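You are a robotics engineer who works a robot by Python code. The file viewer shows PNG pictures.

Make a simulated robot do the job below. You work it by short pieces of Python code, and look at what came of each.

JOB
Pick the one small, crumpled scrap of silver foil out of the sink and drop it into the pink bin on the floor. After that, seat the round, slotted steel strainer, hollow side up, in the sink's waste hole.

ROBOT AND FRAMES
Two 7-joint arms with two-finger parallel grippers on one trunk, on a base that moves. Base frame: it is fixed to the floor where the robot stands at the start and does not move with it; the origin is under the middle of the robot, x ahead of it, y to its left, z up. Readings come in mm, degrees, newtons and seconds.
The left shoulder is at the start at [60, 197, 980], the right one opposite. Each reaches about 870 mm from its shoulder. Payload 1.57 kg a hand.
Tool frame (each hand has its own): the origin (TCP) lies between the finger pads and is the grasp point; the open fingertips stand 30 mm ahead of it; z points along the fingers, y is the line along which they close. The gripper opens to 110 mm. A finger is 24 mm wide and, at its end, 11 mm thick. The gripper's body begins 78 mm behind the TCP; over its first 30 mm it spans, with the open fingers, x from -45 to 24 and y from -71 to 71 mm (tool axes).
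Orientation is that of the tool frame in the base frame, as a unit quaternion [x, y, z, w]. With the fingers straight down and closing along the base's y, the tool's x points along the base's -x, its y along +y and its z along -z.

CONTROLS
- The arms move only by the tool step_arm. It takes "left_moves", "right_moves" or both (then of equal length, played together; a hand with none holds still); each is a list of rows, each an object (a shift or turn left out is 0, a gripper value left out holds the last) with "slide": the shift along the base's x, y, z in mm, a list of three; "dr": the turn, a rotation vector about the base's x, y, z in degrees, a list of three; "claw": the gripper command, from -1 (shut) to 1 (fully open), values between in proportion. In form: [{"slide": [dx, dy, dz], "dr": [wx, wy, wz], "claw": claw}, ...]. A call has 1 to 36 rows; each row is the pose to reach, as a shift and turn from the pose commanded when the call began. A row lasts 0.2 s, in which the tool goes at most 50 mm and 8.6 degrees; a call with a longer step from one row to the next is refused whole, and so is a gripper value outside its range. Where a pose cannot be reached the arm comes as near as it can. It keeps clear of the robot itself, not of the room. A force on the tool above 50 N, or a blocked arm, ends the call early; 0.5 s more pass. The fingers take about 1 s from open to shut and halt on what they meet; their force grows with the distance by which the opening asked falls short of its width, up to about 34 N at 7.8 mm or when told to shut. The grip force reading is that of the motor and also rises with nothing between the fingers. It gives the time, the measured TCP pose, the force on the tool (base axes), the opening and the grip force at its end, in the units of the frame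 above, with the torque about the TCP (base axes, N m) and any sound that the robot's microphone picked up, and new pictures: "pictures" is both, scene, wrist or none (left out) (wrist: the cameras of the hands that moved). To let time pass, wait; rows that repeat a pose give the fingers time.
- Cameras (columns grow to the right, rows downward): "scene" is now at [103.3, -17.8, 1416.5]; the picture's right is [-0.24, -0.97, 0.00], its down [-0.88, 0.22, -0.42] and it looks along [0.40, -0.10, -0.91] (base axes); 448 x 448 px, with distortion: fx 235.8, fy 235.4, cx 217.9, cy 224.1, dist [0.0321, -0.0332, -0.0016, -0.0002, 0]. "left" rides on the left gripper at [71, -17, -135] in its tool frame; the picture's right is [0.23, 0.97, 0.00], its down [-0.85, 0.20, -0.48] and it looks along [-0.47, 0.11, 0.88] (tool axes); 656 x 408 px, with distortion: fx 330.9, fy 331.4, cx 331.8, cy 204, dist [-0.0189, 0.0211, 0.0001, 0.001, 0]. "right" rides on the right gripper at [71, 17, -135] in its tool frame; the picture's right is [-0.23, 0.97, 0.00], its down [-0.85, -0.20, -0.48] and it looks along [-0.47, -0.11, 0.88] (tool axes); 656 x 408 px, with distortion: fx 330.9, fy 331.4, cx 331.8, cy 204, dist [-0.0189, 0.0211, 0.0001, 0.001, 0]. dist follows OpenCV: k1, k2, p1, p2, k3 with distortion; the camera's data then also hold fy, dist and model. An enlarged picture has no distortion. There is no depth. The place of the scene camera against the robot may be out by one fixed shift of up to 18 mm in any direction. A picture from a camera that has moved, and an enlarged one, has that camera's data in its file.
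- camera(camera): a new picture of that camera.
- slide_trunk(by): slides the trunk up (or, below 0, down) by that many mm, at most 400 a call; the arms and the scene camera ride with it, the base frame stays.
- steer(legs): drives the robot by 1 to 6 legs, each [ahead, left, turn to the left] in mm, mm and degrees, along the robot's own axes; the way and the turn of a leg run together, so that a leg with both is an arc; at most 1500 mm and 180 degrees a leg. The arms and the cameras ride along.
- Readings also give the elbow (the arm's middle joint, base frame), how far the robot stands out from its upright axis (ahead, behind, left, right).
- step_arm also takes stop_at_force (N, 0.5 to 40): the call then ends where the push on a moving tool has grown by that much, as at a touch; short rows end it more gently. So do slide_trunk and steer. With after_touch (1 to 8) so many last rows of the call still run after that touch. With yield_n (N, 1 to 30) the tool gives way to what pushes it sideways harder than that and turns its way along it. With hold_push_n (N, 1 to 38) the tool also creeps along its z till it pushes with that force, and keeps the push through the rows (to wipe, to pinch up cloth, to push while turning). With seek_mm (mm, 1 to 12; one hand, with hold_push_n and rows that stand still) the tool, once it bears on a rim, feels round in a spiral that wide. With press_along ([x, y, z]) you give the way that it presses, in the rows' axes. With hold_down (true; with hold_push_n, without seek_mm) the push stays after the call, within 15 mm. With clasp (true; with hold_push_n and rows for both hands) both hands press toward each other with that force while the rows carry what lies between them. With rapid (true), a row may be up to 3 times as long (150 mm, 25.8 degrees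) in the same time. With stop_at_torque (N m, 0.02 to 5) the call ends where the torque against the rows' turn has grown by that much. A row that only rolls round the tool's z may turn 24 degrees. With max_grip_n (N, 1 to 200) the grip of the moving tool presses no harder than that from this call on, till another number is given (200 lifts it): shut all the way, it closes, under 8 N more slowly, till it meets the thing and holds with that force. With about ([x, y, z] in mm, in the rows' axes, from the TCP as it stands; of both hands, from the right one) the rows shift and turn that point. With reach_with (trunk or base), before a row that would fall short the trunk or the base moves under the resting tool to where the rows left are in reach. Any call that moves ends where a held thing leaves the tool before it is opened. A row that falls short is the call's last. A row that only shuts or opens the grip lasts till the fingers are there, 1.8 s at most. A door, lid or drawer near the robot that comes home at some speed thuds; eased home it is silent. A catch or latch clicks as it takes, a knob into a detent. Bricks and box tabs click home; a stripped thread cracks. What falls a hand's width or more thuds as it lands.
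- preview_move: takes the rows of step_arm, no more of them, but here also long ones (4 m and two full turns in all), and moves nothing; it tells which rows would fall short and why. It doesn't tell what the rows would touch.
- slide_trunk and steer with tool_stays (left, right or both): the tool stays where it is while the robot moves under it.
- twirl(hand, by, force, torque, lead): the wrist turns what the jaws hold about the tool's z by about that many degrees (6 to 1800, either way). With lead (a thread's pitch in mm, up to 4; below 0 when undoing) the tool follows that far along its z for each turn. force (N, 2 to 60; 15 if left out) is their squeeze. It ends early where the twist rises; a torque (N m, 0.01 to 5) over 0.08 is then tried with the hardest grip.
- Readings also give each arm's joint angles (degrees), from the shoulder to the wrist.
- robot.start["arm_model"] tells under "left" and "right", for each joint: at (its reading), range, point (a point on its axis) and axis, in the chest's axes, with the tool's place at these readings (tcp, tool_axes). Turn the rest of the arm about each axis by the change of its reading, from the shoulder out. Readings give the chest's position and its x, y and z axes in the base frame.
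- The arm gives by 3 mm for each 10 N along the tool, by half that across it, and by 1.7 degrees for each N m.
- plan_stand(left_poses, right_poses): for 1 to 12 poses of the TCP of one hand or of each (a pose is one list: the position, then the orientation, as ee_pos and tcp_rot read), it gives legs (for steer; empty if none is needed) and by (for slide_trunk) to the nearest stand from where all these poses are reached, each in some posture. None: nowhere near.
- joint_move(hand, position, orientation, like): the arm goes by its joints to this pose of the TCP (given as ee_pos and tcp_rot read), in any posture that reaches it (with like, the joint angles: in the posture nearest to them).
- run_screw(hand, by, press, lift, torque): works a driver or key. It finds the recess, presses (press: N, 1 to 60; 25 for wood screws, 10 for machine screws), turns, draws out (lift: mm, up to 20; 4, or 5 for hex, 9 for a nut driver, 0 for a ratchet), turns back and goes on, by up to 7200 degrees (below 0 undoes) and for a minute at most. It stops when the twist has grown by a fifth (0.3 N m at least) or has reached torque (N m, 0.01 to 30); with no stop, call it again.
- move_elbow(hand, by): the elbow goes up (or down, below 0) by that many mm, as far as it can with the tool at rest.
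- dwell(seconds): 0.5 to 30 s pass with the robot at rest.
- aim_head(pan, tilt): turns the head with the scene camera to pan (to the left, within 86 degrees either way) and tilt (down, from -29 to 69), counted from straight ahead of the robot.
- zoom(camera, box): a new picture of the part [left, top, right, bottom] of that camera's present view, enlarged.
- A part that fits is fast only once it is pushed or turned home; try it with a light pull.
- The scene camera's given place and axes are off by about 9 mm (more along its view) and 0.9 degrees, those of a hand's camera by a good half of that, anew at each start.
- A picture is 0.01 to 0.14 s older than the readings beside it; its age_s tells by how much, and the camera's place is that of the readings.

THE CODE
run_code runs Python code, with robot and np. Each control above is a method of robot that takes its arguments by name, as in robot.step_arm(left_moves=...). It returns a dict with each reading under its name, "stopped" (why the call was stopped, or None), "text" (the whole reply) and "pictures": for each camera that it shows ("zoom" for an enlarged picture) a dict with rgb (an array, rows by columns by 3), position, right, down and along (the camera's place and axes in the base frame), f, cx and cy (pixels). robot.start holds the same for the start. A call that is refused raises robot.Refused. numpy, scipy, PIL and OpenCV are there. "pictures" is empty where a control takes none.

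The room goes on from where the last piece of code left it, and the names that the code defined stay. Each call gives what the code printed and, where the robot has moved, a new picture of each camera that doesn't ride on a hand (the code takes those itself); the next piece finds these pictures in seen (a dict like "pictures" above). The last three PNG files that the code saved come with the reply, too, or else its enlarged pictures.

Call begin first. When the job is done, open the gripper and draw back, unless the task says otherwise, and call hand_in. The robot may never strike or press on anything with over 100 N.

Request:
begin()

```text
The code runs in /workdir/runs/start0.
time_s: 0.0
left_ee_pos: [461.3, 154.2, 1064.9]
left_tcp_rot: [0.001, 1.0, 0.0, -0.001]
left_ft_force: [0.8, -0.3, 1.0]
left_wrist_torque: [0.0, -0.01, 0.0]
left_grip_width: 110.1
left_grip_force: 0.1
left_joint angles: [-4.0, 10.4, 2.6, 80.6, -0.5, 88.9, 6.5]
left_elbow: [149.4, 189.5, 1279.9]
right_ee_pos: [394.9, -216.1, 1072.9]
right_tcp_rot: [0.0, 1.0, 0.0, -0.001]
right_ft_force: [0.3, 0.9, -0.2]
right_wrist_torque: [0.0, -0.03, -0.01]
right_grip_width: 109.9
right_grip_force: 0.1
right_joint angles: [-0.9, -2.3, -4.0, 94.2, -0.2, 88.0, -3.0]
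right_elbow: [81.7, -199.8, 1292.9]
trunk travel left (down, up): [-475.0, 515.0]
robot x, y, heading: [-2.5, -4.8, 0.2]
stands out: [506.0, 290.0, 269.0, 287.0]
chest position: [2.1, -0.3, 979.7]
chest axes: [[1.0, 0.0, -0.0016], [0.0, 1.0, 0.0002], [0.0016, -0.0002, 1.0]]
head pan, tilt: [-13.9, 65.3]
at 0 s; pictures: scene
```

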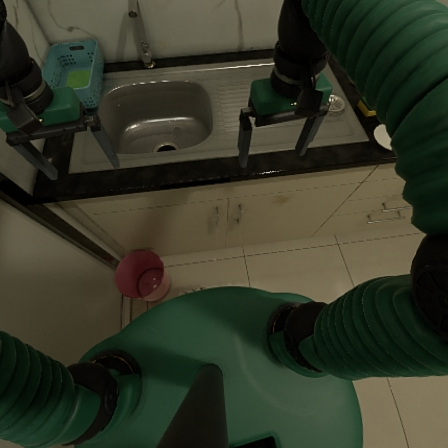

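```python
from PIL import Image
import cv2, json
print(robot.start.keys())
print({k:(v if k!='rgb' else v.shape) for k,v in robot.start['pictures']['scene'].items()})
def save(p,name,scale=1):
    im=Image.fromarray(p['rgb'])
    if scale!=1: im=im.resize((int(im.width*scale),int(im.height*scale)),Image.LANCZOS)
    im.save(name)
L=robot.camera(camera='left'); R=robot.camera(camera='right')
save(L['pictures']['left'],'l.png',1.5); save(R['pictures']['right'],'r.png',1.5)
z=robot.zoom(camera='scene',box=[40,20,260,240])
save(z['pictures']['zoom'],'z.png')
print(L['text']); print(z['text'])
print({k:(v if k!='rgb' else v.shape) for k,v in z['pictures']['zoom'].items()})
print(robot.start['arm_model'])
```

```text
dict_keys(['stopped', 'text', 'time_s', 'left_ee_pos', 'left_tcp_rot', 'left_ft_force', 'left_wrist_torque', 'left_grip_width', 'left_grip_force', 'left_joint angles', 'left_elbow', 'right_ee_pos', 'right_tcp_rot', 'right_ft_force', 'right_wrist_torque', 'right_grip_width', 'right_grip_force', 'right_joint angles', 'right_elbow', 'trunk travel left (down, up)', 'robot x, y, heading', 'stands out', 'chest position', 'chest axes', 'head pan, tilt', 'pictures', 'arm_model'])
{'position': array([ 103.3,  -17.8, 1416.5]), 'right': array([-2.394e-01, -9.709e-01,  2.000e-04]), 'down': array([-0.8828,  0.2176, -0.4163]), 'along': array([ 0.4042, -0.0999, -0.9092]), 'f': 235.8, 'cx': 217.9, 'cy': 224.1, 'fy': 235.4, 'dist': array([ 0.0321, -0.0332, -0.0016, -0.0002,  0.    ]), 'model': 'radial', 'age_s': 0.017, 'rgb': (448, 448, 3)}
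taken
2.01 times; it has an f, cx and cy of its own
{'position': array([ 103.3,  -17.8, 1416.5]), 'right': array([-2.394e-01, -9.709e-01,  2.000e-04]), 'down': array([-0.8828,  0.2176, -0.4163]), 'along': array([ 0.4042, -0.0999, -0.9092]), 'f': 473.8, 'cx': 362.9, 'cy': 415.8, 'age_s': 0.017, 'rgb': (448, 448, 3)}
{'left': {'at': [-3.95, 10.42, 2.62, 80.63, -0.48, 88.92, 6.54], 'range': [[-129.0, 129.0], [-18.0, 155.0], [-147.0, 147.0], [2.0, 147.0], [-164.0, 164.0], [-115.0, 115.0], [-172.0, 172.0]], 'point': [[58.6, 197.4, -99.0], [58.4, 197.4, 1.0], [75.1, 196.2, 92.7], [148.6, 189.5, 300.3], [247.6, 178.5, 334.1], [456.6, 154.5, 330.6], [456.7, 154.5, 260.6]], 'axis': [[-0.0016, 0.0002, 1.0], [0.0689, 0.9976, -0.0001], [-0.1789, 0.0123, -0.9838], [0.1137, 0.9935, -0.0083], [-0.9934, 0.1138, 0.0166], [0.1138, 0.9935, 0.0001], [-0.0023, 0.0002, 1.0]], 'slides': [False, False, False, False, False, False, False], 'tcp': [457.1, 154.5, 87.6], 'tool_axes': [[-1.0, 0.0, -0.0023], [0.0, 1.0, -0.0002], [0.0023, -0.0002, -1.0]]}, 'right': {'at': [-0.92, -2.27, -3.98, 94.23, -0.16, 88.0, -3.05], 'range': [[-129.0, 129.0], [-18.0, 155.0], [-147.0, 147.0], [2.0, 147.0], [-164.0, 164.0], [-115.0, 115.0], [-172.0, 172.0]], 'point': [[58.6, -197.0, -98.9], [58.4, -197.0, 1.1], [54.5, -197.1, 94.2], [81.0, -199.0, 312.9], [180.9, -204.5, 345.2], [390.9, -215.7, 338.3], [391.1, -215.7, 268.3]], 'axis': [[0.0016, -0.0002, -1.0], [-0.016, 0.9999, -0.0002], [-0.0413, -0.0005, 0.9991], [0.0533, 0.9986, 0.0027], [0.9981, -0.0532, -0.0325], [0.0532, 0.9986, -0.0001], [0.0023, -0.0002, -1.0]], 'slides': [False, False, False, False, False, False, False], 'tcp': [391.5, -215.7, 95.3], 'tool_axes': [[-1.0, 0.0, -0.0023], [0.0, 1.0, -0.0002], [0.0023, -0.0002, -1.0]]}}
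at 0 s; pictures: l.png, r.png, z.png
```

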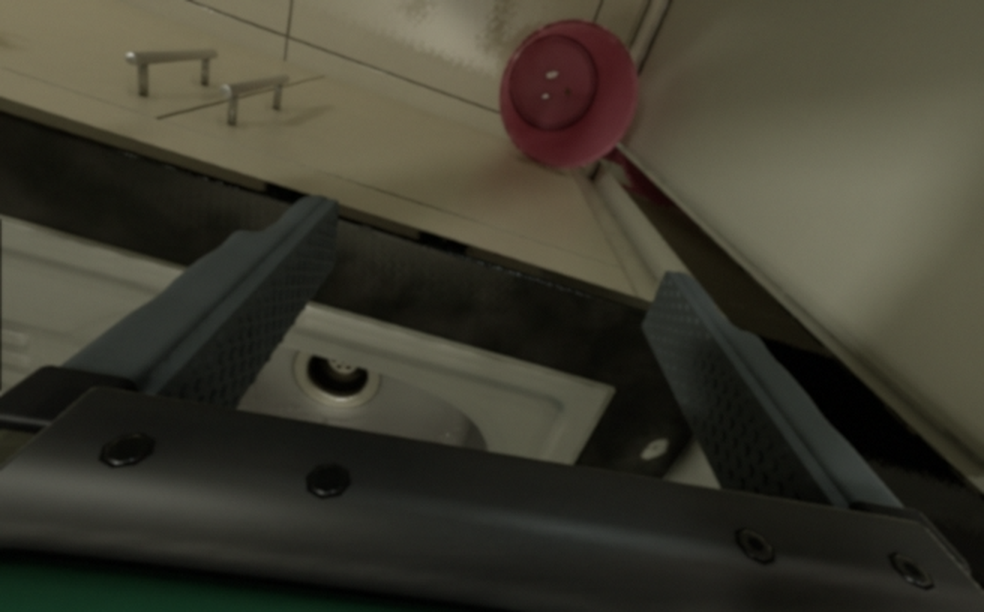

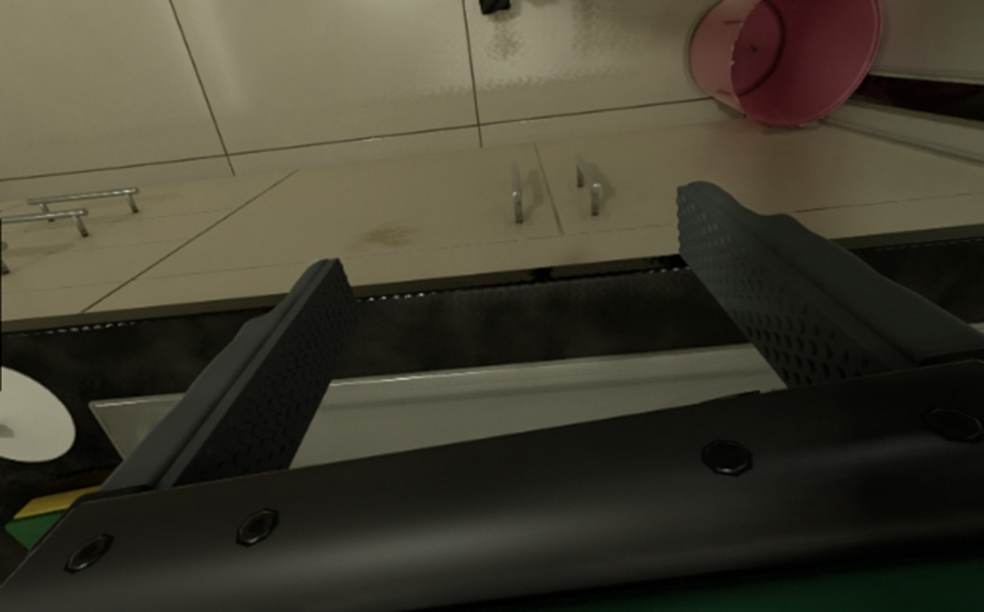

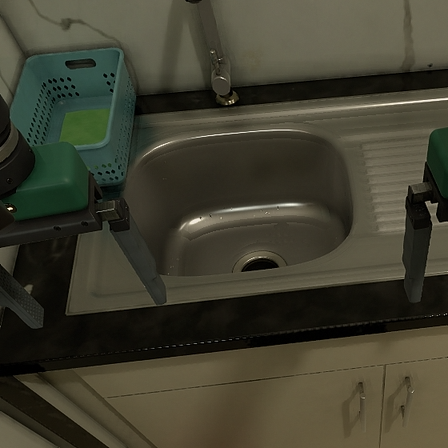

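```python
from scipy.spatial.transform import Rotation as Rot
def ray(p,u,v):
    fx=p['f']; fy=p.get('fy',fx)
    if 'dist' in p and p.get('dist') is not None:
        K=np.array([[fx,0,p['cx']],[0,fy,p['cy']],[0,0,1]])
        x,y=cv2.undistortPoints(np.array([[[u,v]]],float),K,np.array(p['dist'],float))[0,0]
    else:
        x=(u-p['cx'])/fx; y=(v-p['cy'])/fy
    d=x*np.array(p['right'])+y*np.array(p['down'])+np.array(p['along'])
    return np.array(p['position'],float), d/np.linalg.norm(d)
def atz(p,u,v,z):
    o,d=ray(p,u,v); return o+d*(z-o[2])/d[2]
def tri(obs):
    A=np.zeros((3,3)); b=np.zeros(3); rs=[]
    for p,u,v in obs:
        o,d=ray(p,u,v); M=np.eye(3)-np.outer(d,d); A+=M; b+=M@o; rs.append((o,M))
    X=np.linalg.solve(A,b)
    return X,[round(float(np.linalg.norm(M@(X-o))),1) for o,M in rs]
def proj(p,X):
    X=np.atleast_2d(np.array(X,float))-np.array(p['position'])
    c=np.stack([X@np.array(p['right']),X@np.array(p['down']),X@np.array(p['along'])],1)
    fx=p['f']; fy=p.get('fy',fx)
    K=np.array([[fx,0,p['cx']],[0,fy,p['cy']],[0,0,1]])
    dist=np.array(p['dist'],float) if 'dist' in p else np.zeros(5)
    uv,_=cv2.projectPoints(c,np.zeros(3),np.zeros(3),K,dist)
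    return uv[:,0,:]
np.set_printoptions(precision=1,suppress=True)
S0=robot.start['pictures']['scene']; Z0=z['pictures']['zoom']; L0=L['pictures']['left']; R0=R['pictures']['right']
print('drain',tri([(Z0,260,265),(L0,337/1.5,372/1.5)]))
print('sink corner near-left',tri([(Z0,66,314),(L0,614/1.5,387/1.5)]))
print('bin rim',tri([(S0,139,274),(L0,569/1.5,93/1.5),(R0,805/1.5,40/1.5)]))
z1=robot.zoom(camera='scene',box=[290,50,410,170])['pictures']['zoom']; save(z1,'z1.png',2)
z2=robot.zoom(camera='scene',box=[90,60,230,200])['pictures']['zoom']; save(z2,'z2.png',2)
z3=robot.zoom(camera='scene',box=[80,210,220,350])['pictures']['zoom']; save(z3,'z3.png',2)
```

```text
drain (array([804.5,  21.7, 678.1]), [0.3, 0.3])
sink corner near-left (array([655.5, 320.8, 809.1]), [3.5, 3.5])
bin rim (array([440. , 278.4, 303.2]), [6.9, 6.0, 3.4])
at 0 s; pictures: z1.png, z2.png, z3.png
```

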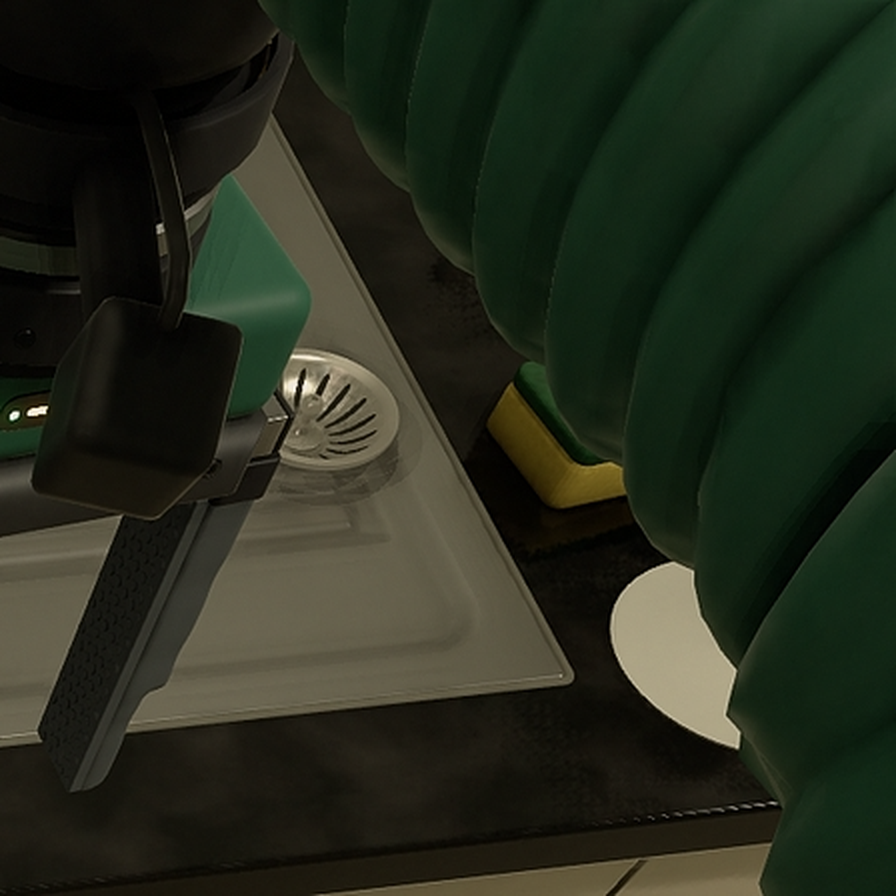

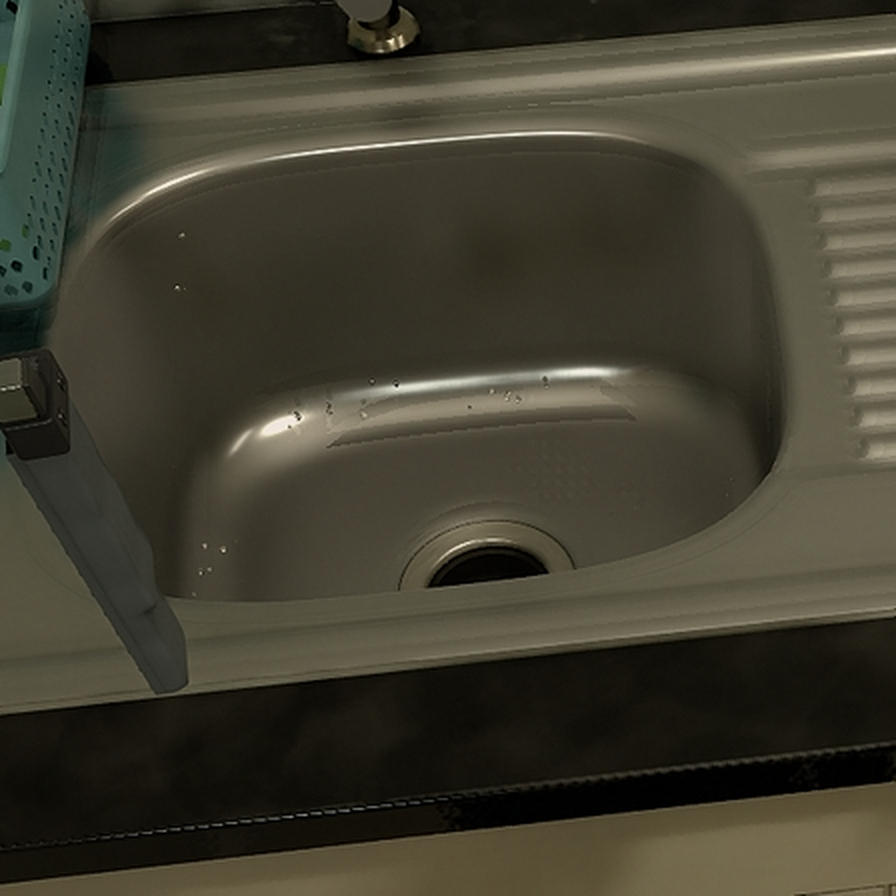

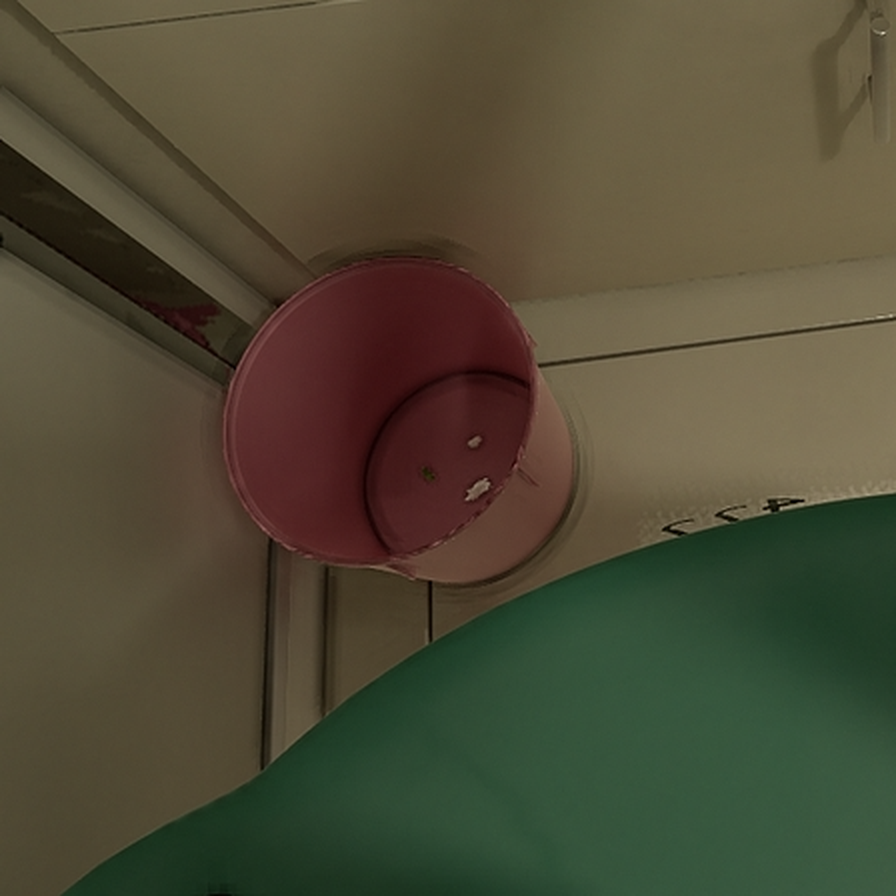

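```python
print('right-near corner',tri([(z1,572/2,680/2),(R0,90/1.5,404/1.5)]))
for zz in (810,830,850):
    print(zz,'front edge',atz(z2,0,848/2,zz),atz(z2,448,745/2,zz),'strainer',atz(z1,320/2,410/2,zz+20))
a=robot.aim_head(pan=0,tilt=30); S1=a['pictures']['scene']; save(S1,'s1.png',2)
a=robot.aim_head(pan=45,tilt=35); S2=a['pictures']['scene']; save(S2,'s2.png',2)
a=robot.aim_head(pan=-45,tilt=35); S3=a['pictures']['scene']; save(S3,'s3.png',2)
print(a['text'])
```

```text
right-near corner (array([ 501.9, -578. ,  886.1]), [7.4, 7.4])
810 front edge [564.8 261.9 810. ] [ 520.9 -160.   810. ] strainer [ 721.3 -593.4  830. ]
830 front edge [549.6 252.6 830. ] [ 507.1 -155.3  830. ] strainer [ 700.3 -573.8  850. ]
850 front edge [534.4 243.4 850. ] [ 493.4 -150.6  850. ] strainer [ 679.2 -554.2  870. ]
time_s: 5.0
left_ee_pos: [461.5, 154.2, 1064.5]
left_tcp_rot: [0.001, 1.0, 0.0, -0.001]
left_ft_force: [-0.8, 0.9, 0.5]
left_wrist_torque: [0.0, 0.0, 0.01]
left_grip_width: 110.1
left_grip_force: 0.2
left_joint angles: [-4.0, 10.5, 2.6, 80.6, -0.5, 88.9, 6.5]
left_elbow: [149.4, 189.5, 1279.9]
right_ee_pos: [395.0, -216.1, 1072.5]
right_tcp_rot: [0.0, 1.0, 0.0, -0.001]
right_ft_force: [0.0, 0.4, -0.7]
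right_wrist_torque: [-0.01, 0.0, -0.03]
right_grip_width: 109.9
right_grip_force: 0.0
right_joint angles: [-0.9, -2.2, -4.0, 94.2, -0.1, 88.0, -3.1]
right_elbow: [81.7, -199.8, 1292.9]
trunk travel left (down, up): [-475.0, 515.0]
robot x, y, heading: [-2.5, -4.8, 0.2]
stands out: [506.0, 290.0, 269.0, 287.0]
chest position: [2.1, -0.3, 979.7]
chest axes: [[1.0, 0.0, -0.0016], [0.0, 1.0, 0.0002], [0.0016, -0.0002, 1.0]]
head pan, tilt: [-45.0, 35.0]
at 5 s; pictures: scene, s1.png, s2.png, s3.png
```

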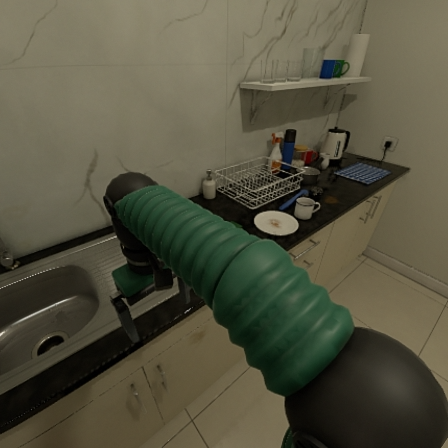

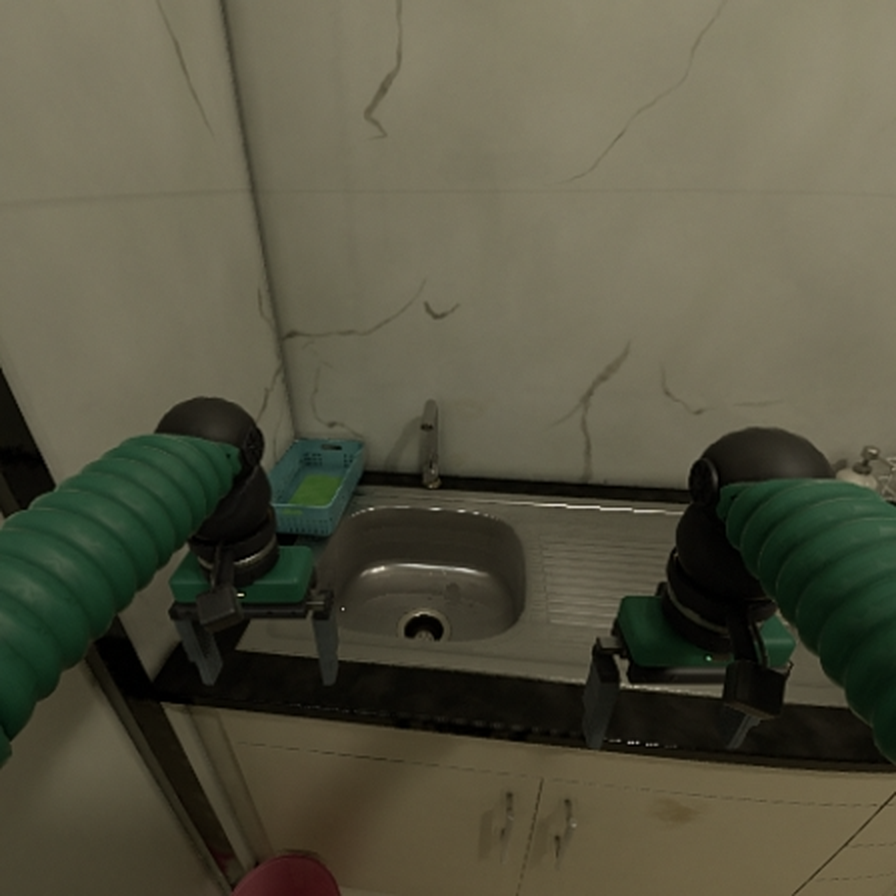

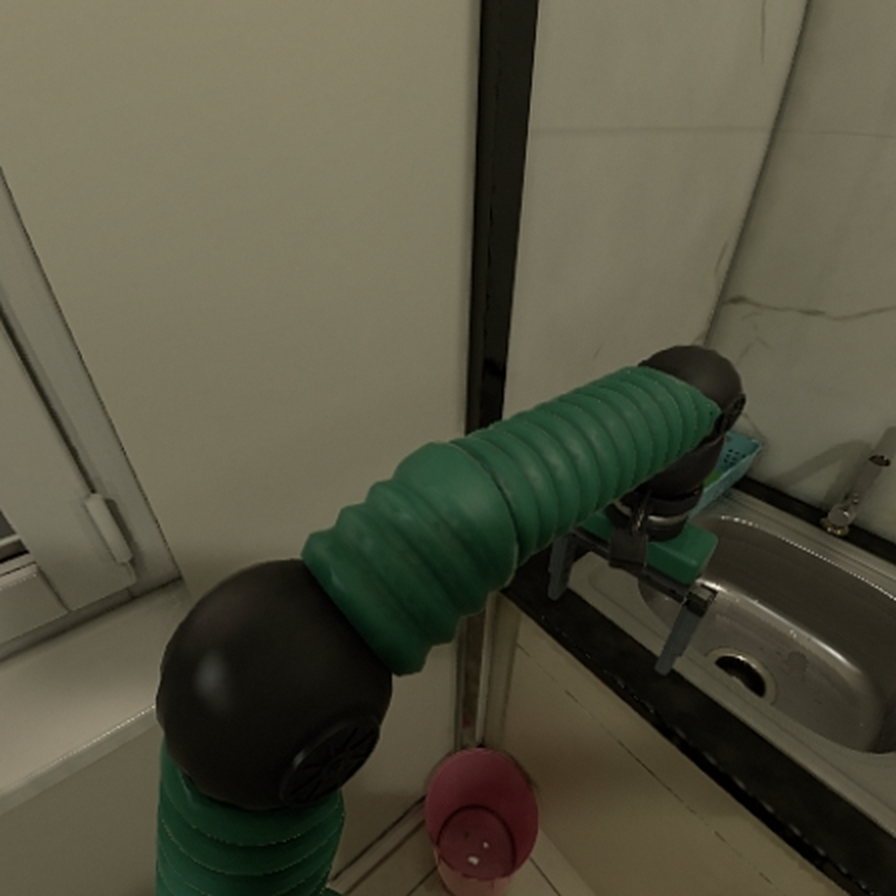

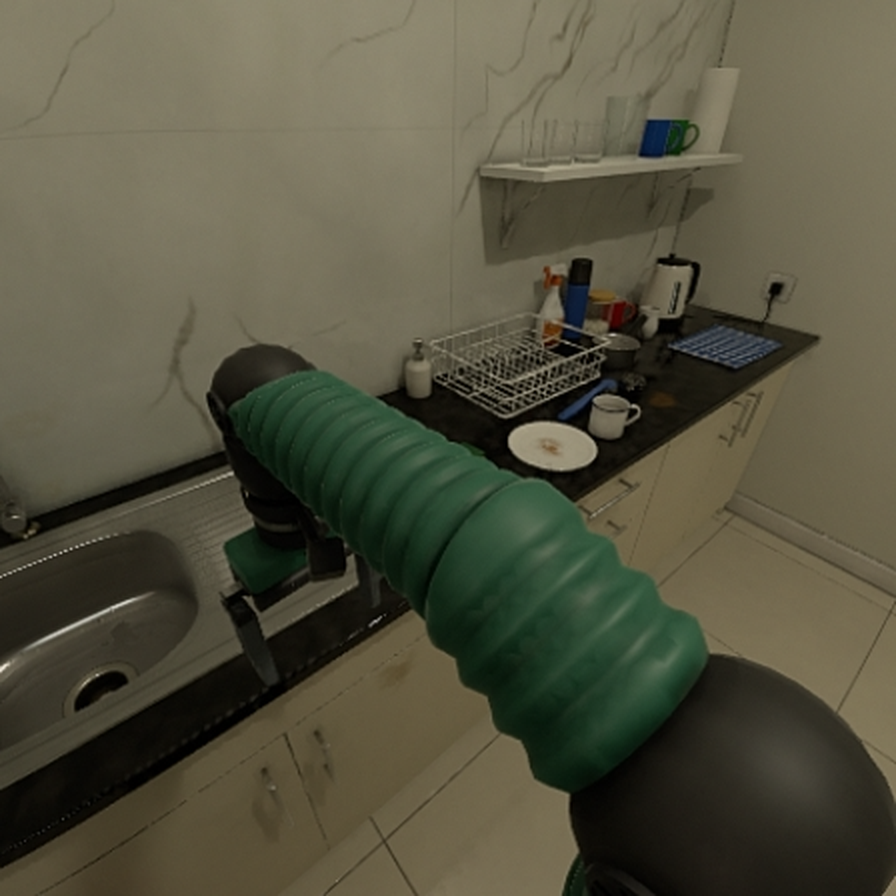

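```python
a=robot.aim_head(pan=0,tilt=40); S4=a['pictures']['scene']
z4=robot.zoom(camera='scene',box=[120,130,290,300])['pictures']['zoom']; save(z4,'z4.png',2)
print(S4['position'],S1['position'],S2['position'],S3['position'])
print('tap base',tri([(S0,149,66),(S1,431/2,485/2),(S2,836/2,530/2)]))
print('tap spout',tri([(S0,133,15),(S1,428/2,428/2),(S2,880/2,460/2)]))
for zz in (810,850,880): print(zz,atz(S1,431/2,485/2,zz), 'wall corner', atz(S1,155/2,690/2,zz))
```

```text
[ 141.    -0.2 1457.2] [ 149.5   -0.2 1476.8] [ 112.6   79.8 1467. ] [ 112.5  -80.4 1467. ]
tap base (array([994.2,  10.5, 890.5]), [5.5, 2.0, 4.1])
tap spout (array([ 927.5,   16.2, 1068.2]), [4.0, 1.2, 3.8])
810 [1114.1   12.6  810. ] wall corner [577.6 417.9 810. ]
850 [1056.2   11.8  850. ] wall corner [551.9 392.8 850. ]
880 [1012.8   11.3  880. ] wall corner [532.6 374.  880. ]
at 6 s; pictures: scene, z4.png
```

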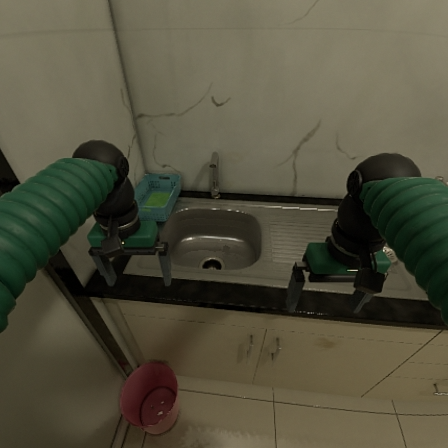

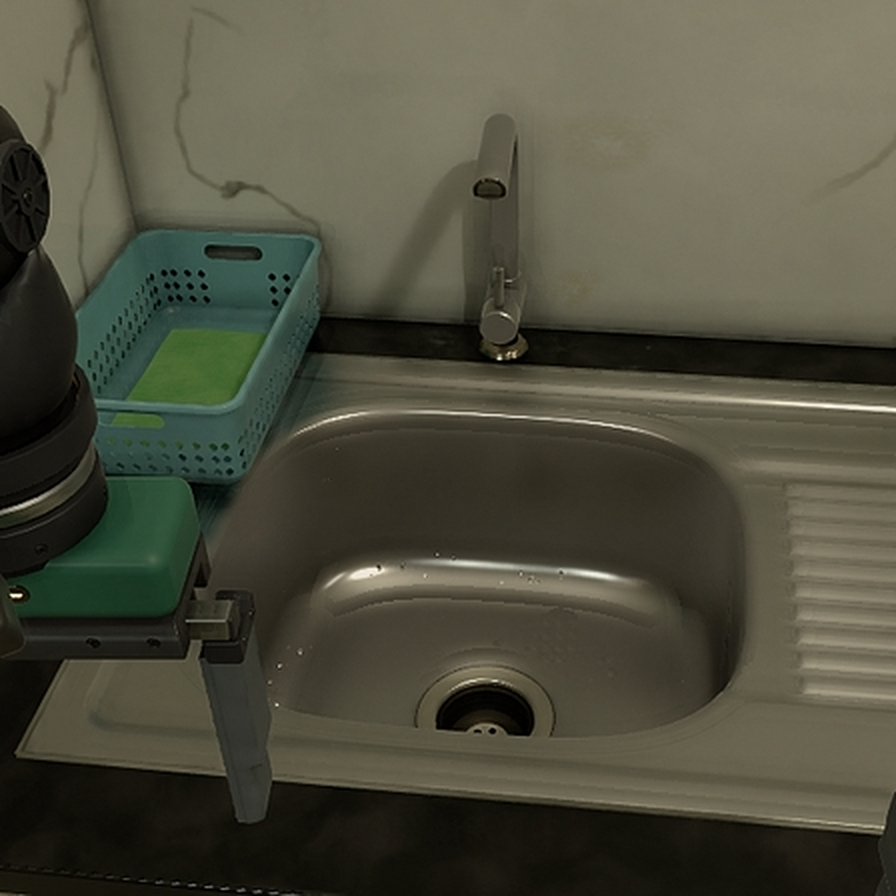

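```python
ST={'last':a}
def upd(r):
    if 'left_ee_pos' in r: ST['last']=r
    return r
def pose(h):
    r=ST['last']; return np.array(r[h+'_ee_pos'],float), Rot.from_quat(r[h+'_tcp_rot'])
DOWN=Rot.from_quat([0,1,0,0])
def ori(yaw=0,pitch=0,roll=0):
    # pitch>0: fingers lean forward (+x); yaw about base z
    return Rot.from_euler('z',yaw,degrees=True)*Rot.from_euler('x',roll,degrees=True)*Rot.from_euler('y',-pitch,degrees=True)*DOWN
def rows_to(h,P=None,Q=None,claw=None,step=30,astep=6,extra=0):
    p,q=pose(h)
    d=np.zeros(3) if P is None else np.array(P,float)-p
    w=np.zeros(3) if Q is None else np.degrees((Q*q.inv()).as_rotvec())
    n=int(max(1,np.ceil(np.linalg.norm(d)/step),np.ceil(np.linalg.norm(w)/astep)))
    rows=[]
    for i in range(1,n+1):
        r={'slide':(d*i/n).tolist(),'dr':(w*i/n).tolist()}
        if claw is not None: r['claw']=claw
        rows.append(r)
    return rows+[rows[-1]]*extra
def brief(r,h):
    print(h,'pos',r[h+'_ee_pos'],'rot',r[h+'_tcp_rot'],'F',r[h+'_ft_force'],'T',r[h+'_wrist_torque'],'w',r[h+'_grip_width'],'gf',r[h+'_grip_force'],'elbow',r[h+'_elbow'],'stopped',r['stopped'])
    for l in r['text'].split('\n'):
        k=l.split(':')[0]
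        if k not in r: print('  >>',l)
def go(h,P=None,Q=None,claw=None,step=30,astep=6,extra=0,**kw):
    rows=rows_to(h,P,Q,claw,step,astep,extra)
    assert len(rows)<=36,len(rows)
    r=upd(robot.step_arm(**{h+'_moves':rows},**kw)); brief(r,h); return r
def prev(h,P=None,Q=None):
    r=robot.preview_move(**{h+'_moves':rows_to(h,P,Q)}); print(r['text']); return r
def cam(c,name=None,scale=1.5):
    p=robot.camera(camera=c)['pictures'][c]
    if name: save(p,name,scale)
    return p
def zoom(c,box,name=None,scale=1.5):
    p=robot.zoom(camera=c,box=[int(b) for b in box])['pictures']['zoom']
    if name: save(p,name,scale)
    return p
prev('right',[430,-216,1072],ori(0,-22))
go('right',[430,-216,1072],ori(0,-22))
R1=cam('right','r.png')
```

```text
every row is in reach
right pos [430.1, -217.7, 1072.2] rot [0.0, 0.981, 0.001, -0.192] F [0.2, 0.3, 0.1] T [-0.02, 0.0, 0.01] w 109.9 gf 0.1 elbow [209.6, -198.4, 1252.2] stopped None
at 8 s; pictures: scene, r.png
```

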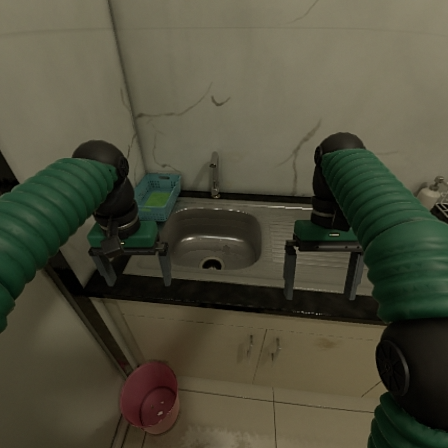

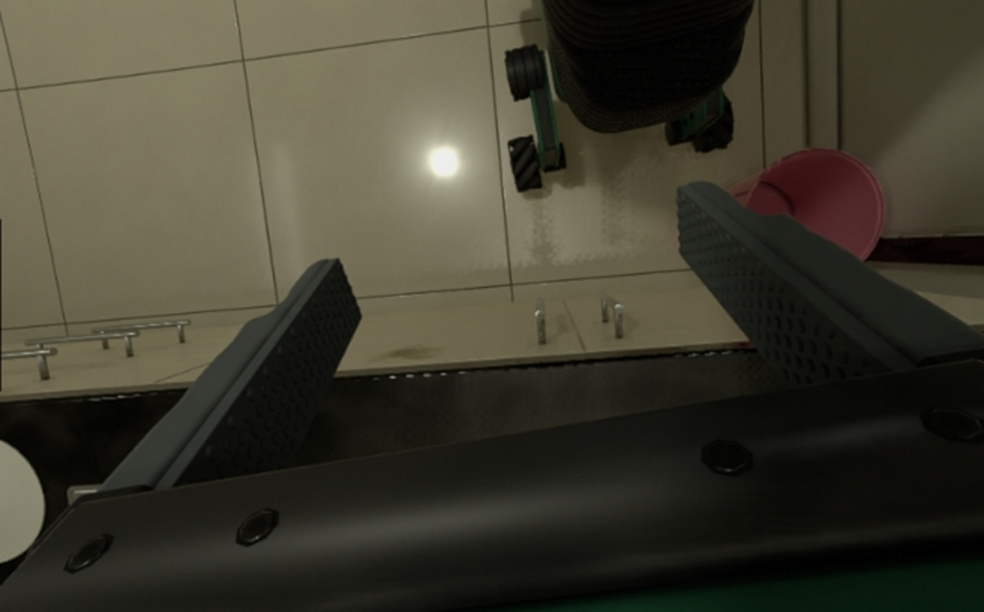

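```python
for n,u,v,zz in [('RF wheel front',528,191,75),('RF wheel outer',509,160,100),('LF wheel front',712,152,75),('LF wheel outer',733,125,100),('trunk front',620,132,500),('trunk front',620,132,700),('plinth',512,287,0),('plinth',275,305,0)]:
    print(n,atz(R1,u/1.5,v/1.5,zz))
print('handle',tri([(R1,541/1.5,316/1.5),(R0,518/1.5,197/1.5),(L0,135/1.5,58/1.5)]))
print('handle2',tri([(R1,619/1.5,309/1.5),(R0,596/1.5,189/1.5),(L0,228/1.5,90/1.5)]))
print('RF wheel',tri([(R1,528/1.5,191/1.5),(R0,496/1.5,12/1.5)]))
# bin rim circle fit
def fit_circle(obs,x0,n=np.array([0,0,1.])):
    from scipy.optimize import least_squares
    def res(x):
        out=[]
        for p,pts in obs:
            for u,v in pts:
                X=atz(p,u,v,x[2]); out.append(np.hypot(X[0]-x[0],X[1]-x[1])-x[3])
        return out
    s=least_squares(res,x0); return s.x,np.round(s.fun,1)
sc=lambda pts,k:[(u/k,v/k) for u,v in pts]
print(fit_circle([(L0,sc([(570,20),(500,95),(570,168),(638,92),(520,42),(620,145)],1.5)),(R1,sc([(820,150),(885,205),(868,256),(770,167)],1.5)),(z3,sc([(400,256),(223,430),(330,562),(534,390),(480,513),(280,305)],2))],[440,278,300,110]))
q=ori().as_quat().tolist()
print(robot.plan_stand(left_poses=[[780,20,700]+q,[720,20,1065]+q,[440,278,600]+q])['text'])
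```

```text
RF wheel front [ 289.5 -204.    75. ]
RF wheel outer [ 217.4 -231.2  100. ]
LF wheel front [295.3 204.1  75. ]
LF wheel outer [252.8 246.3 100. ]
trunk front [285.4 -62.5 500. ]
trunk front [ 321.4 -101.1  700. ]
plinth [ 500.4 -290.     0. ]
plinth [ 420.5 -903.9    0. ]
handle (array([ 492.6, -216. ,  638.7]), [4.4, 2.1, 3.3])
handle2 (array([ 502.7, -125.8,  638.6]), [4.1, 1.4, 4.1])
RF wheel (array([ 282.6, -198.5,   17.8]), [5.6, 5.6])
(array([454.3, 283.5, 280.4, 117.8]), array([  4.1,   5.6,  -3.3,  -3.7,   9.9,   0.4, -14.6,   4.3,  13. ,
       -10.9,  -9.7,   1.6,   7.8,  -3.4,   4.4,  -5.5]))
legs: [[225.0, -75.0, 0.0], [0.0, 0.0, -15.0]]
by: 100.0
at 8 s; pictures: scene
```

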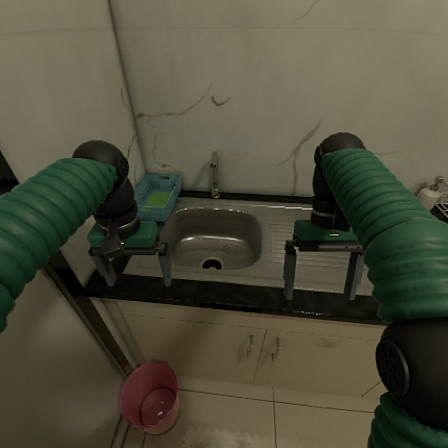

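```python
go('right',[395,-216,1072],ori(0,0))
r=upd(robot.slide_trunk(by=80)); print(r['stands out'],r['chest position'])
r=upd(robot.steer(legs=[[0,-140,0],[0,0,-7],[150,0,0]])); print(r['text'])
L1=cam('left','l.png'); R2=cam('right','r.png')
```

```text
right pos [392.2, -215.2, 1073.9] rot [0.001, 1.0, 0.0, 0.002] F [1.2, -0.7, 1.0] T [-0.02, 0.03, -0.01] w 109.9 gf 0.1 elbow [78.2, -197.1, 1292.8] stopped None
[506.0, 290.0, 268.0, 286.0] [2.3, -0.2, 1058.1]
time_s: 14.8
left_ee_pos: [625.0, -61.7, 1145.7]
left_tcp_rot: [0.06, 0.998, 0.002, 0.0]
left_ft_force: [-0.1, 0.1, -0.1]
left_wrist_torque: [-0.02, -0.04, 0.02]
left_grip_width: 110.1
left_grip_force: 0.0
left_joint angles: [-3.8, 10.4, 2.7, 80.5, -0.5, 89.1, 6.4]
left_elbow: [323.4, 11.8, 1359.5]
right_ee_pos: [513.5, -420.2, 1153.7]
right_tcp_rot: [0.059, 0.998, 0.002, 0.003]
right_ft_force: [0.3, -0.6, 0.4]
right_wrist_torque: [-0.03, -0.04, 0.01]
right_grip_width: 109.9
right_grip_force: 0.0
right_joint angles: [-1.4, -3.0, -4.1, 94.5, -0.1, 88.2, -2.7]
right_elbow: [205.2, -363.3, 1370.3]
trunk travel left (down, up): [-555.0, 435.0]
robot x, y, heading: [151.4, -156.7, -6.4]
stands out: [504.0, 328.0, 294.0, 290.0]
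chest position: [151.3, -160.8, 1058.4]
chest axes: [[0.9929, -0.1193, -0.0005], [0.1193, 0.9929, 0.003], [0.0002, -0.003, 1.0]]
head pan, tilt: [0.0, 40.0]
at 15 s; pictures: scene, l.png, r.png
```

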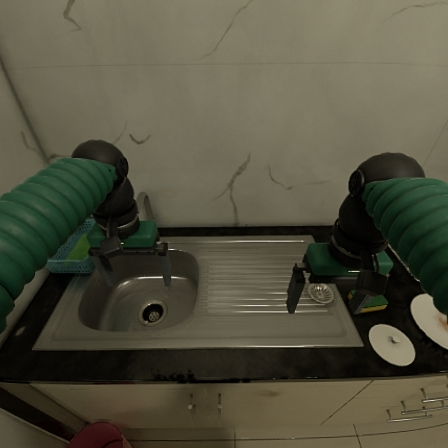

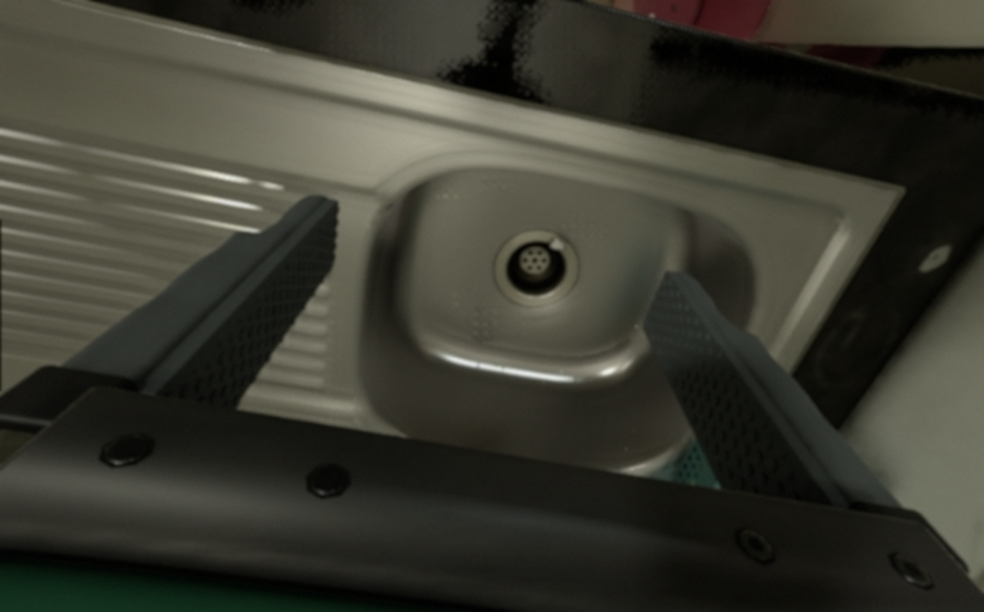

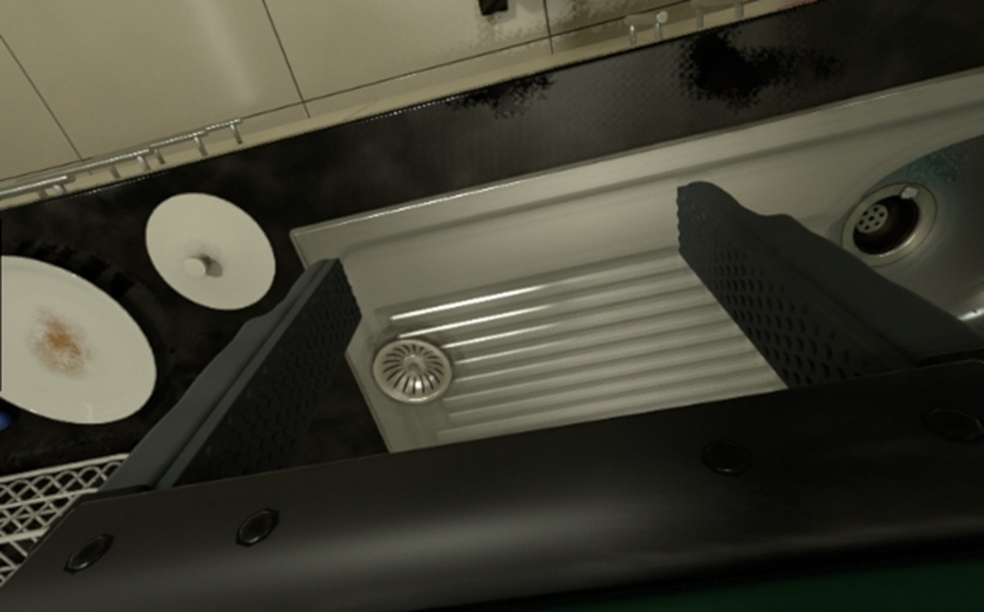

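```python
zl=zoom('left',[315,135,405,225],'z1.png',2); zr=zoom('right',[555,105,635,185],'z2.png',2); zs=zoom('scene',[115,275,190,350],'z3.png',2)
print(zl['rgb'].shape,zr['rgb'].shape,zs['rgb'].shape)
S5=seen['scene']
```

```text
(412, 656, 3) (412, 656, 3) (448, 448, 3)
at 15 s; pictures: z1.png, z2.png, z3.png
```

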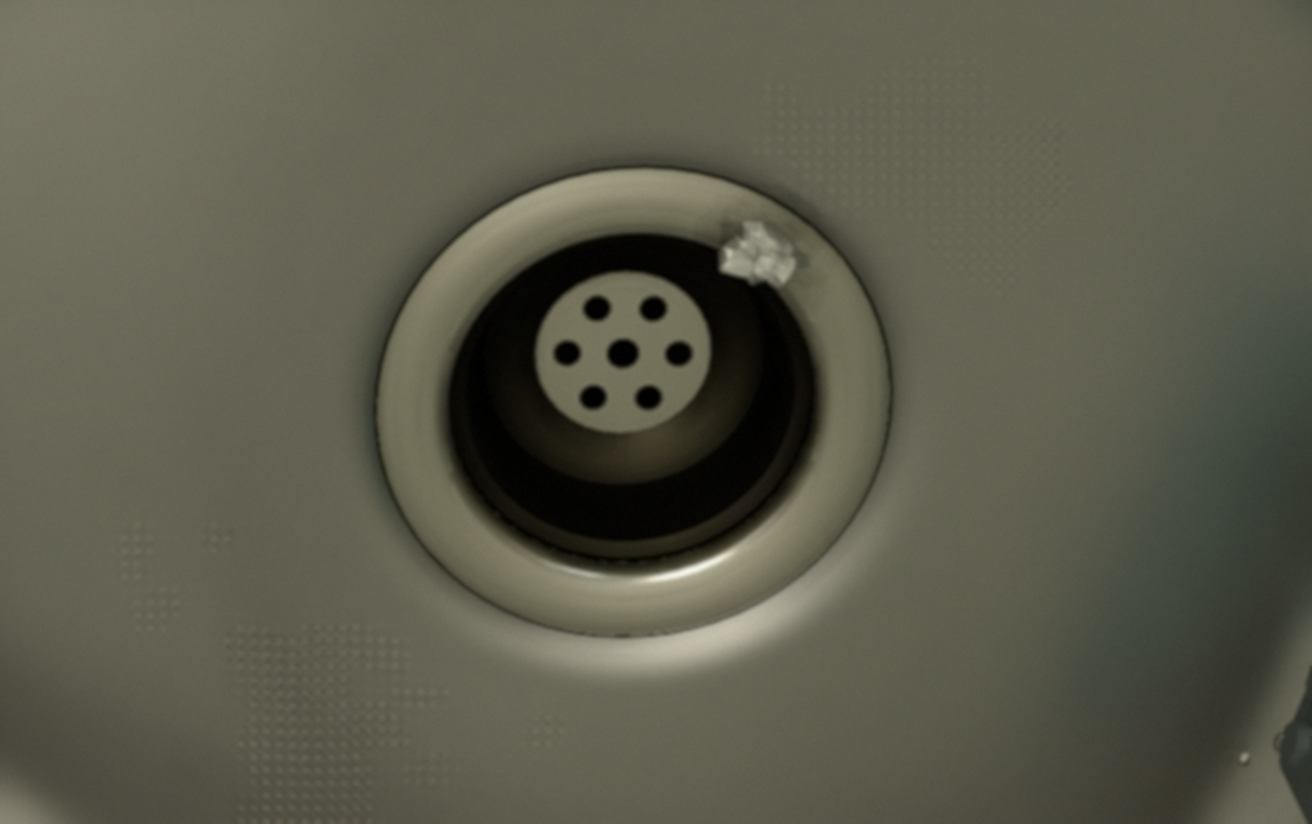

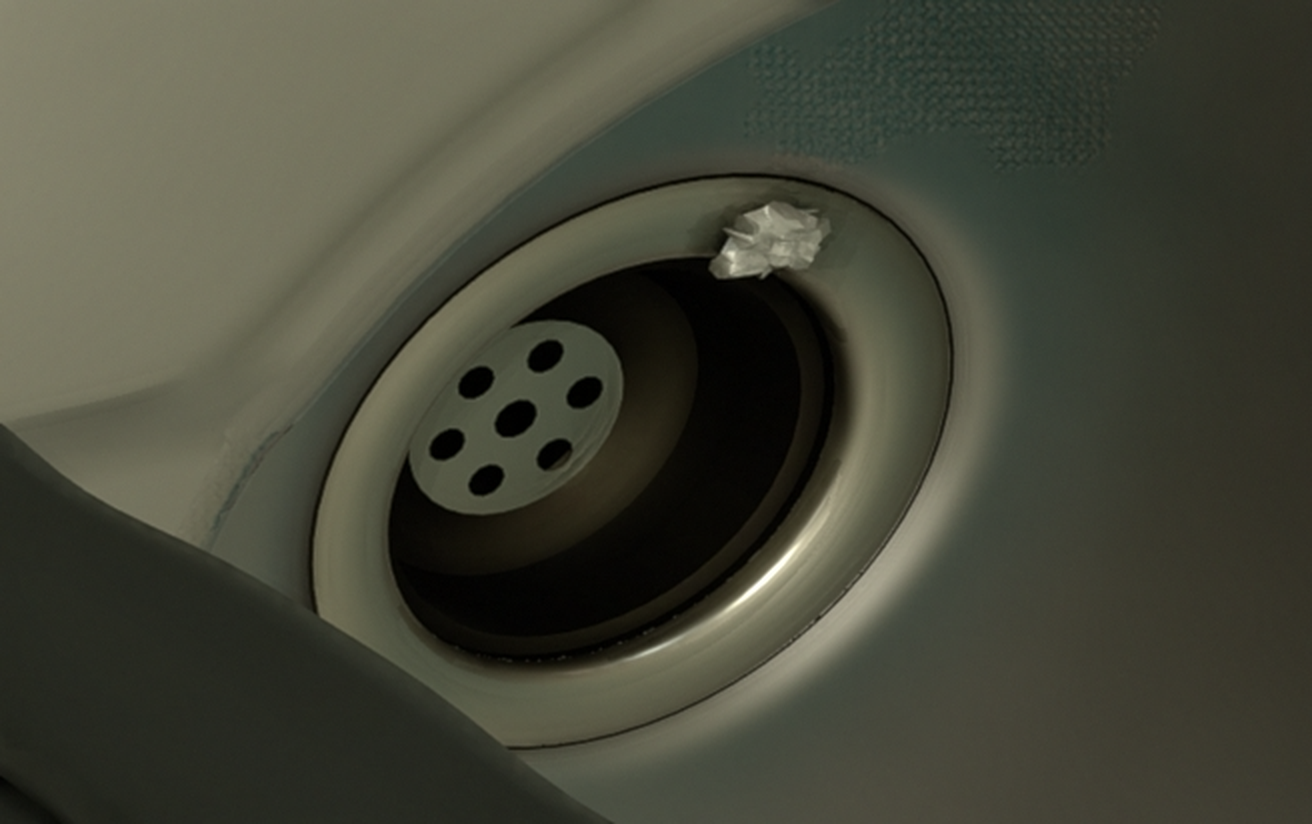

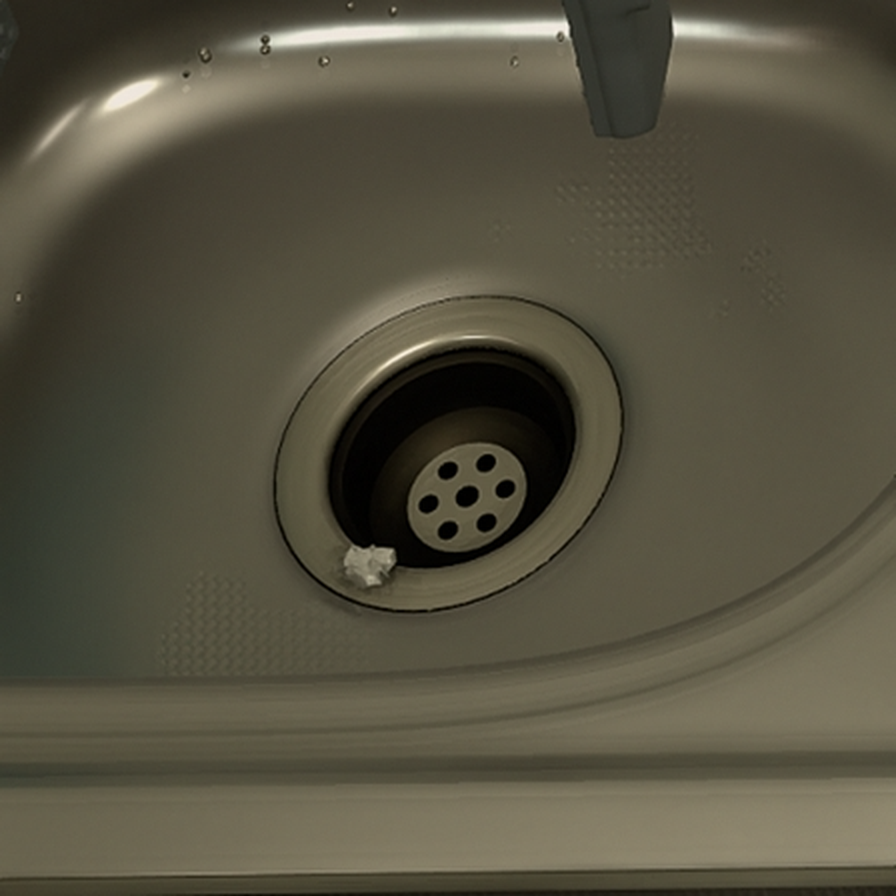

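```python
print('foil',tri([(zl,758/2,255/2),(zr,770/2,241/2),(zs,370/2,565/2)]))
print('foil LR',tri([(zl,758/2,255/2),(zr,770/2,241/2)]))
print('grate',tri([(zl,623/2,353/2),(zr,516/2,418/2),(zs,467/2,496/2)]))
print('grate LR',tri([(zl,623/2,353/2),(zr,516/2,418/2)]))
outL=sc([(640,166),(376,405),(625,637),(892,390),(450,233),(820,230),(800,575),(450,572)],2)
outR=sc([(750,174),(952,350),(530,748),(311,565),(560,220),(820,618),(380,365),(900,228)],2)
print('flange',fit_circle([(zl,outL),(zr,outR)],[780,20,720,55]))
inL=sc([(640,233),(449,400),(630,566),(818,395)],2); inR=sc([(690,257),(835,385),(545,660),(388,525)],2)
print('hole',fit_circle([(zl,inL),(zr,inR)],[780,20,720,40]))
print('sink corner L',tri([(L1,905/1.5,187/1.5),(S5,32,350),(L0,614/1.5,387/1.5)]))
print('sink corner R',tri([(R2,290/1.5,231/1.5),(S5,363,346),(R0,90/1.5,404/1.5)]))
print('strainer',tri([(R2,413/1.5,371/1.5),(S5,320,293)]))
for u,v in [(500,160),(600,172),(700,200),(750,260),(640,470),(400,432),(360,340),(375,210),(430,165)]:
    print('rim',atz(L1,u/1.5,v/1.5,875))
```

```text
foil (array([786. ,  41.3, 659.3]), [4.3, 9.0, 11.1])
foil LR (array([784.8,  33.9, 674.3]), [3.0, 3.0])
grate (array([827.9,  20. , 622.4]), [4.2, 9.2, 11.4])
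grate LR (array([826.5,  13.3, 636.9]), [3.3, 3.3])
flange (array([825.2,  12.6, 671. ,  57.1]), array([ 2.5, -1.8, -2.9,  1.8,  2.2,  3.2, -1. , -3.5, -3.4, -0.8,  4.3,
        1.4, -2.5,  2.8,  0.1, -2.4]))
hole (array([827.4,  13.7, 662.9,  40.9]), array([ 2.8, -1. , -3.1,  2. , -3.3, -0.4,  3.4, -0.3]))
sink corner L (array([627.5, 300.4, 849.1]), [1.9, 3.9, 2.1])
sink corner R (array([ 526.3, -620.4,  856. ]), [7.5, 10.0, 3.3])
strainer (array([ 784. , -642.1,  728.3]), [6.7, 6.7])
rim [639.5 -57.4 875. ]
rim [640.1  24.5 875. ]
rim [653.7 112.6 875. ]
rim [701.7 173.5 875. ]
rim [966.2 140.1 875. ]
rim [ 938.1 -132.7  875. ]
rim [ 824.1 -173.   875. ]
rim [ 692.  -157.6  875. ]
rim [ 649.6 -113.2  875. ]
at 15 s; pictures: none, as the robot has not moved
```

```python
go('left',[660,110,1100],ori(-7))
L2=cam('left','l.png')
def zoom_at(c,X,half,name=None,scale=2):
    p=cam(c); u,v=proj(p,X)[0]
    H,W=p['rgb'].shape[:2]
    hw=half*W/H
    u=min(max(u,hw),W-hw); v=min(max(v,half),H-half)
    return zoom(c,[u-hw,v-half,u+hw,v+half],name,scale)
zl2=zoom_at('left',[815,20,675],45,'z1.png')
zt=zoom_at('scene',[930,16,1000],60,'z2.png')
```

```text
left pos [659.6, 109.1, 1100.7] rot [0.06, 0.998, 0.0, -0.001] F [-0.1, 0.1, 0.2] T [0.0, 0.03, 0.02] w 110.1 gf 0.1 elbow [353.1, 46.0, 1347.6] stopped None
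at 17 s; pictures: scene, l.png, z1.png, z2.png
```

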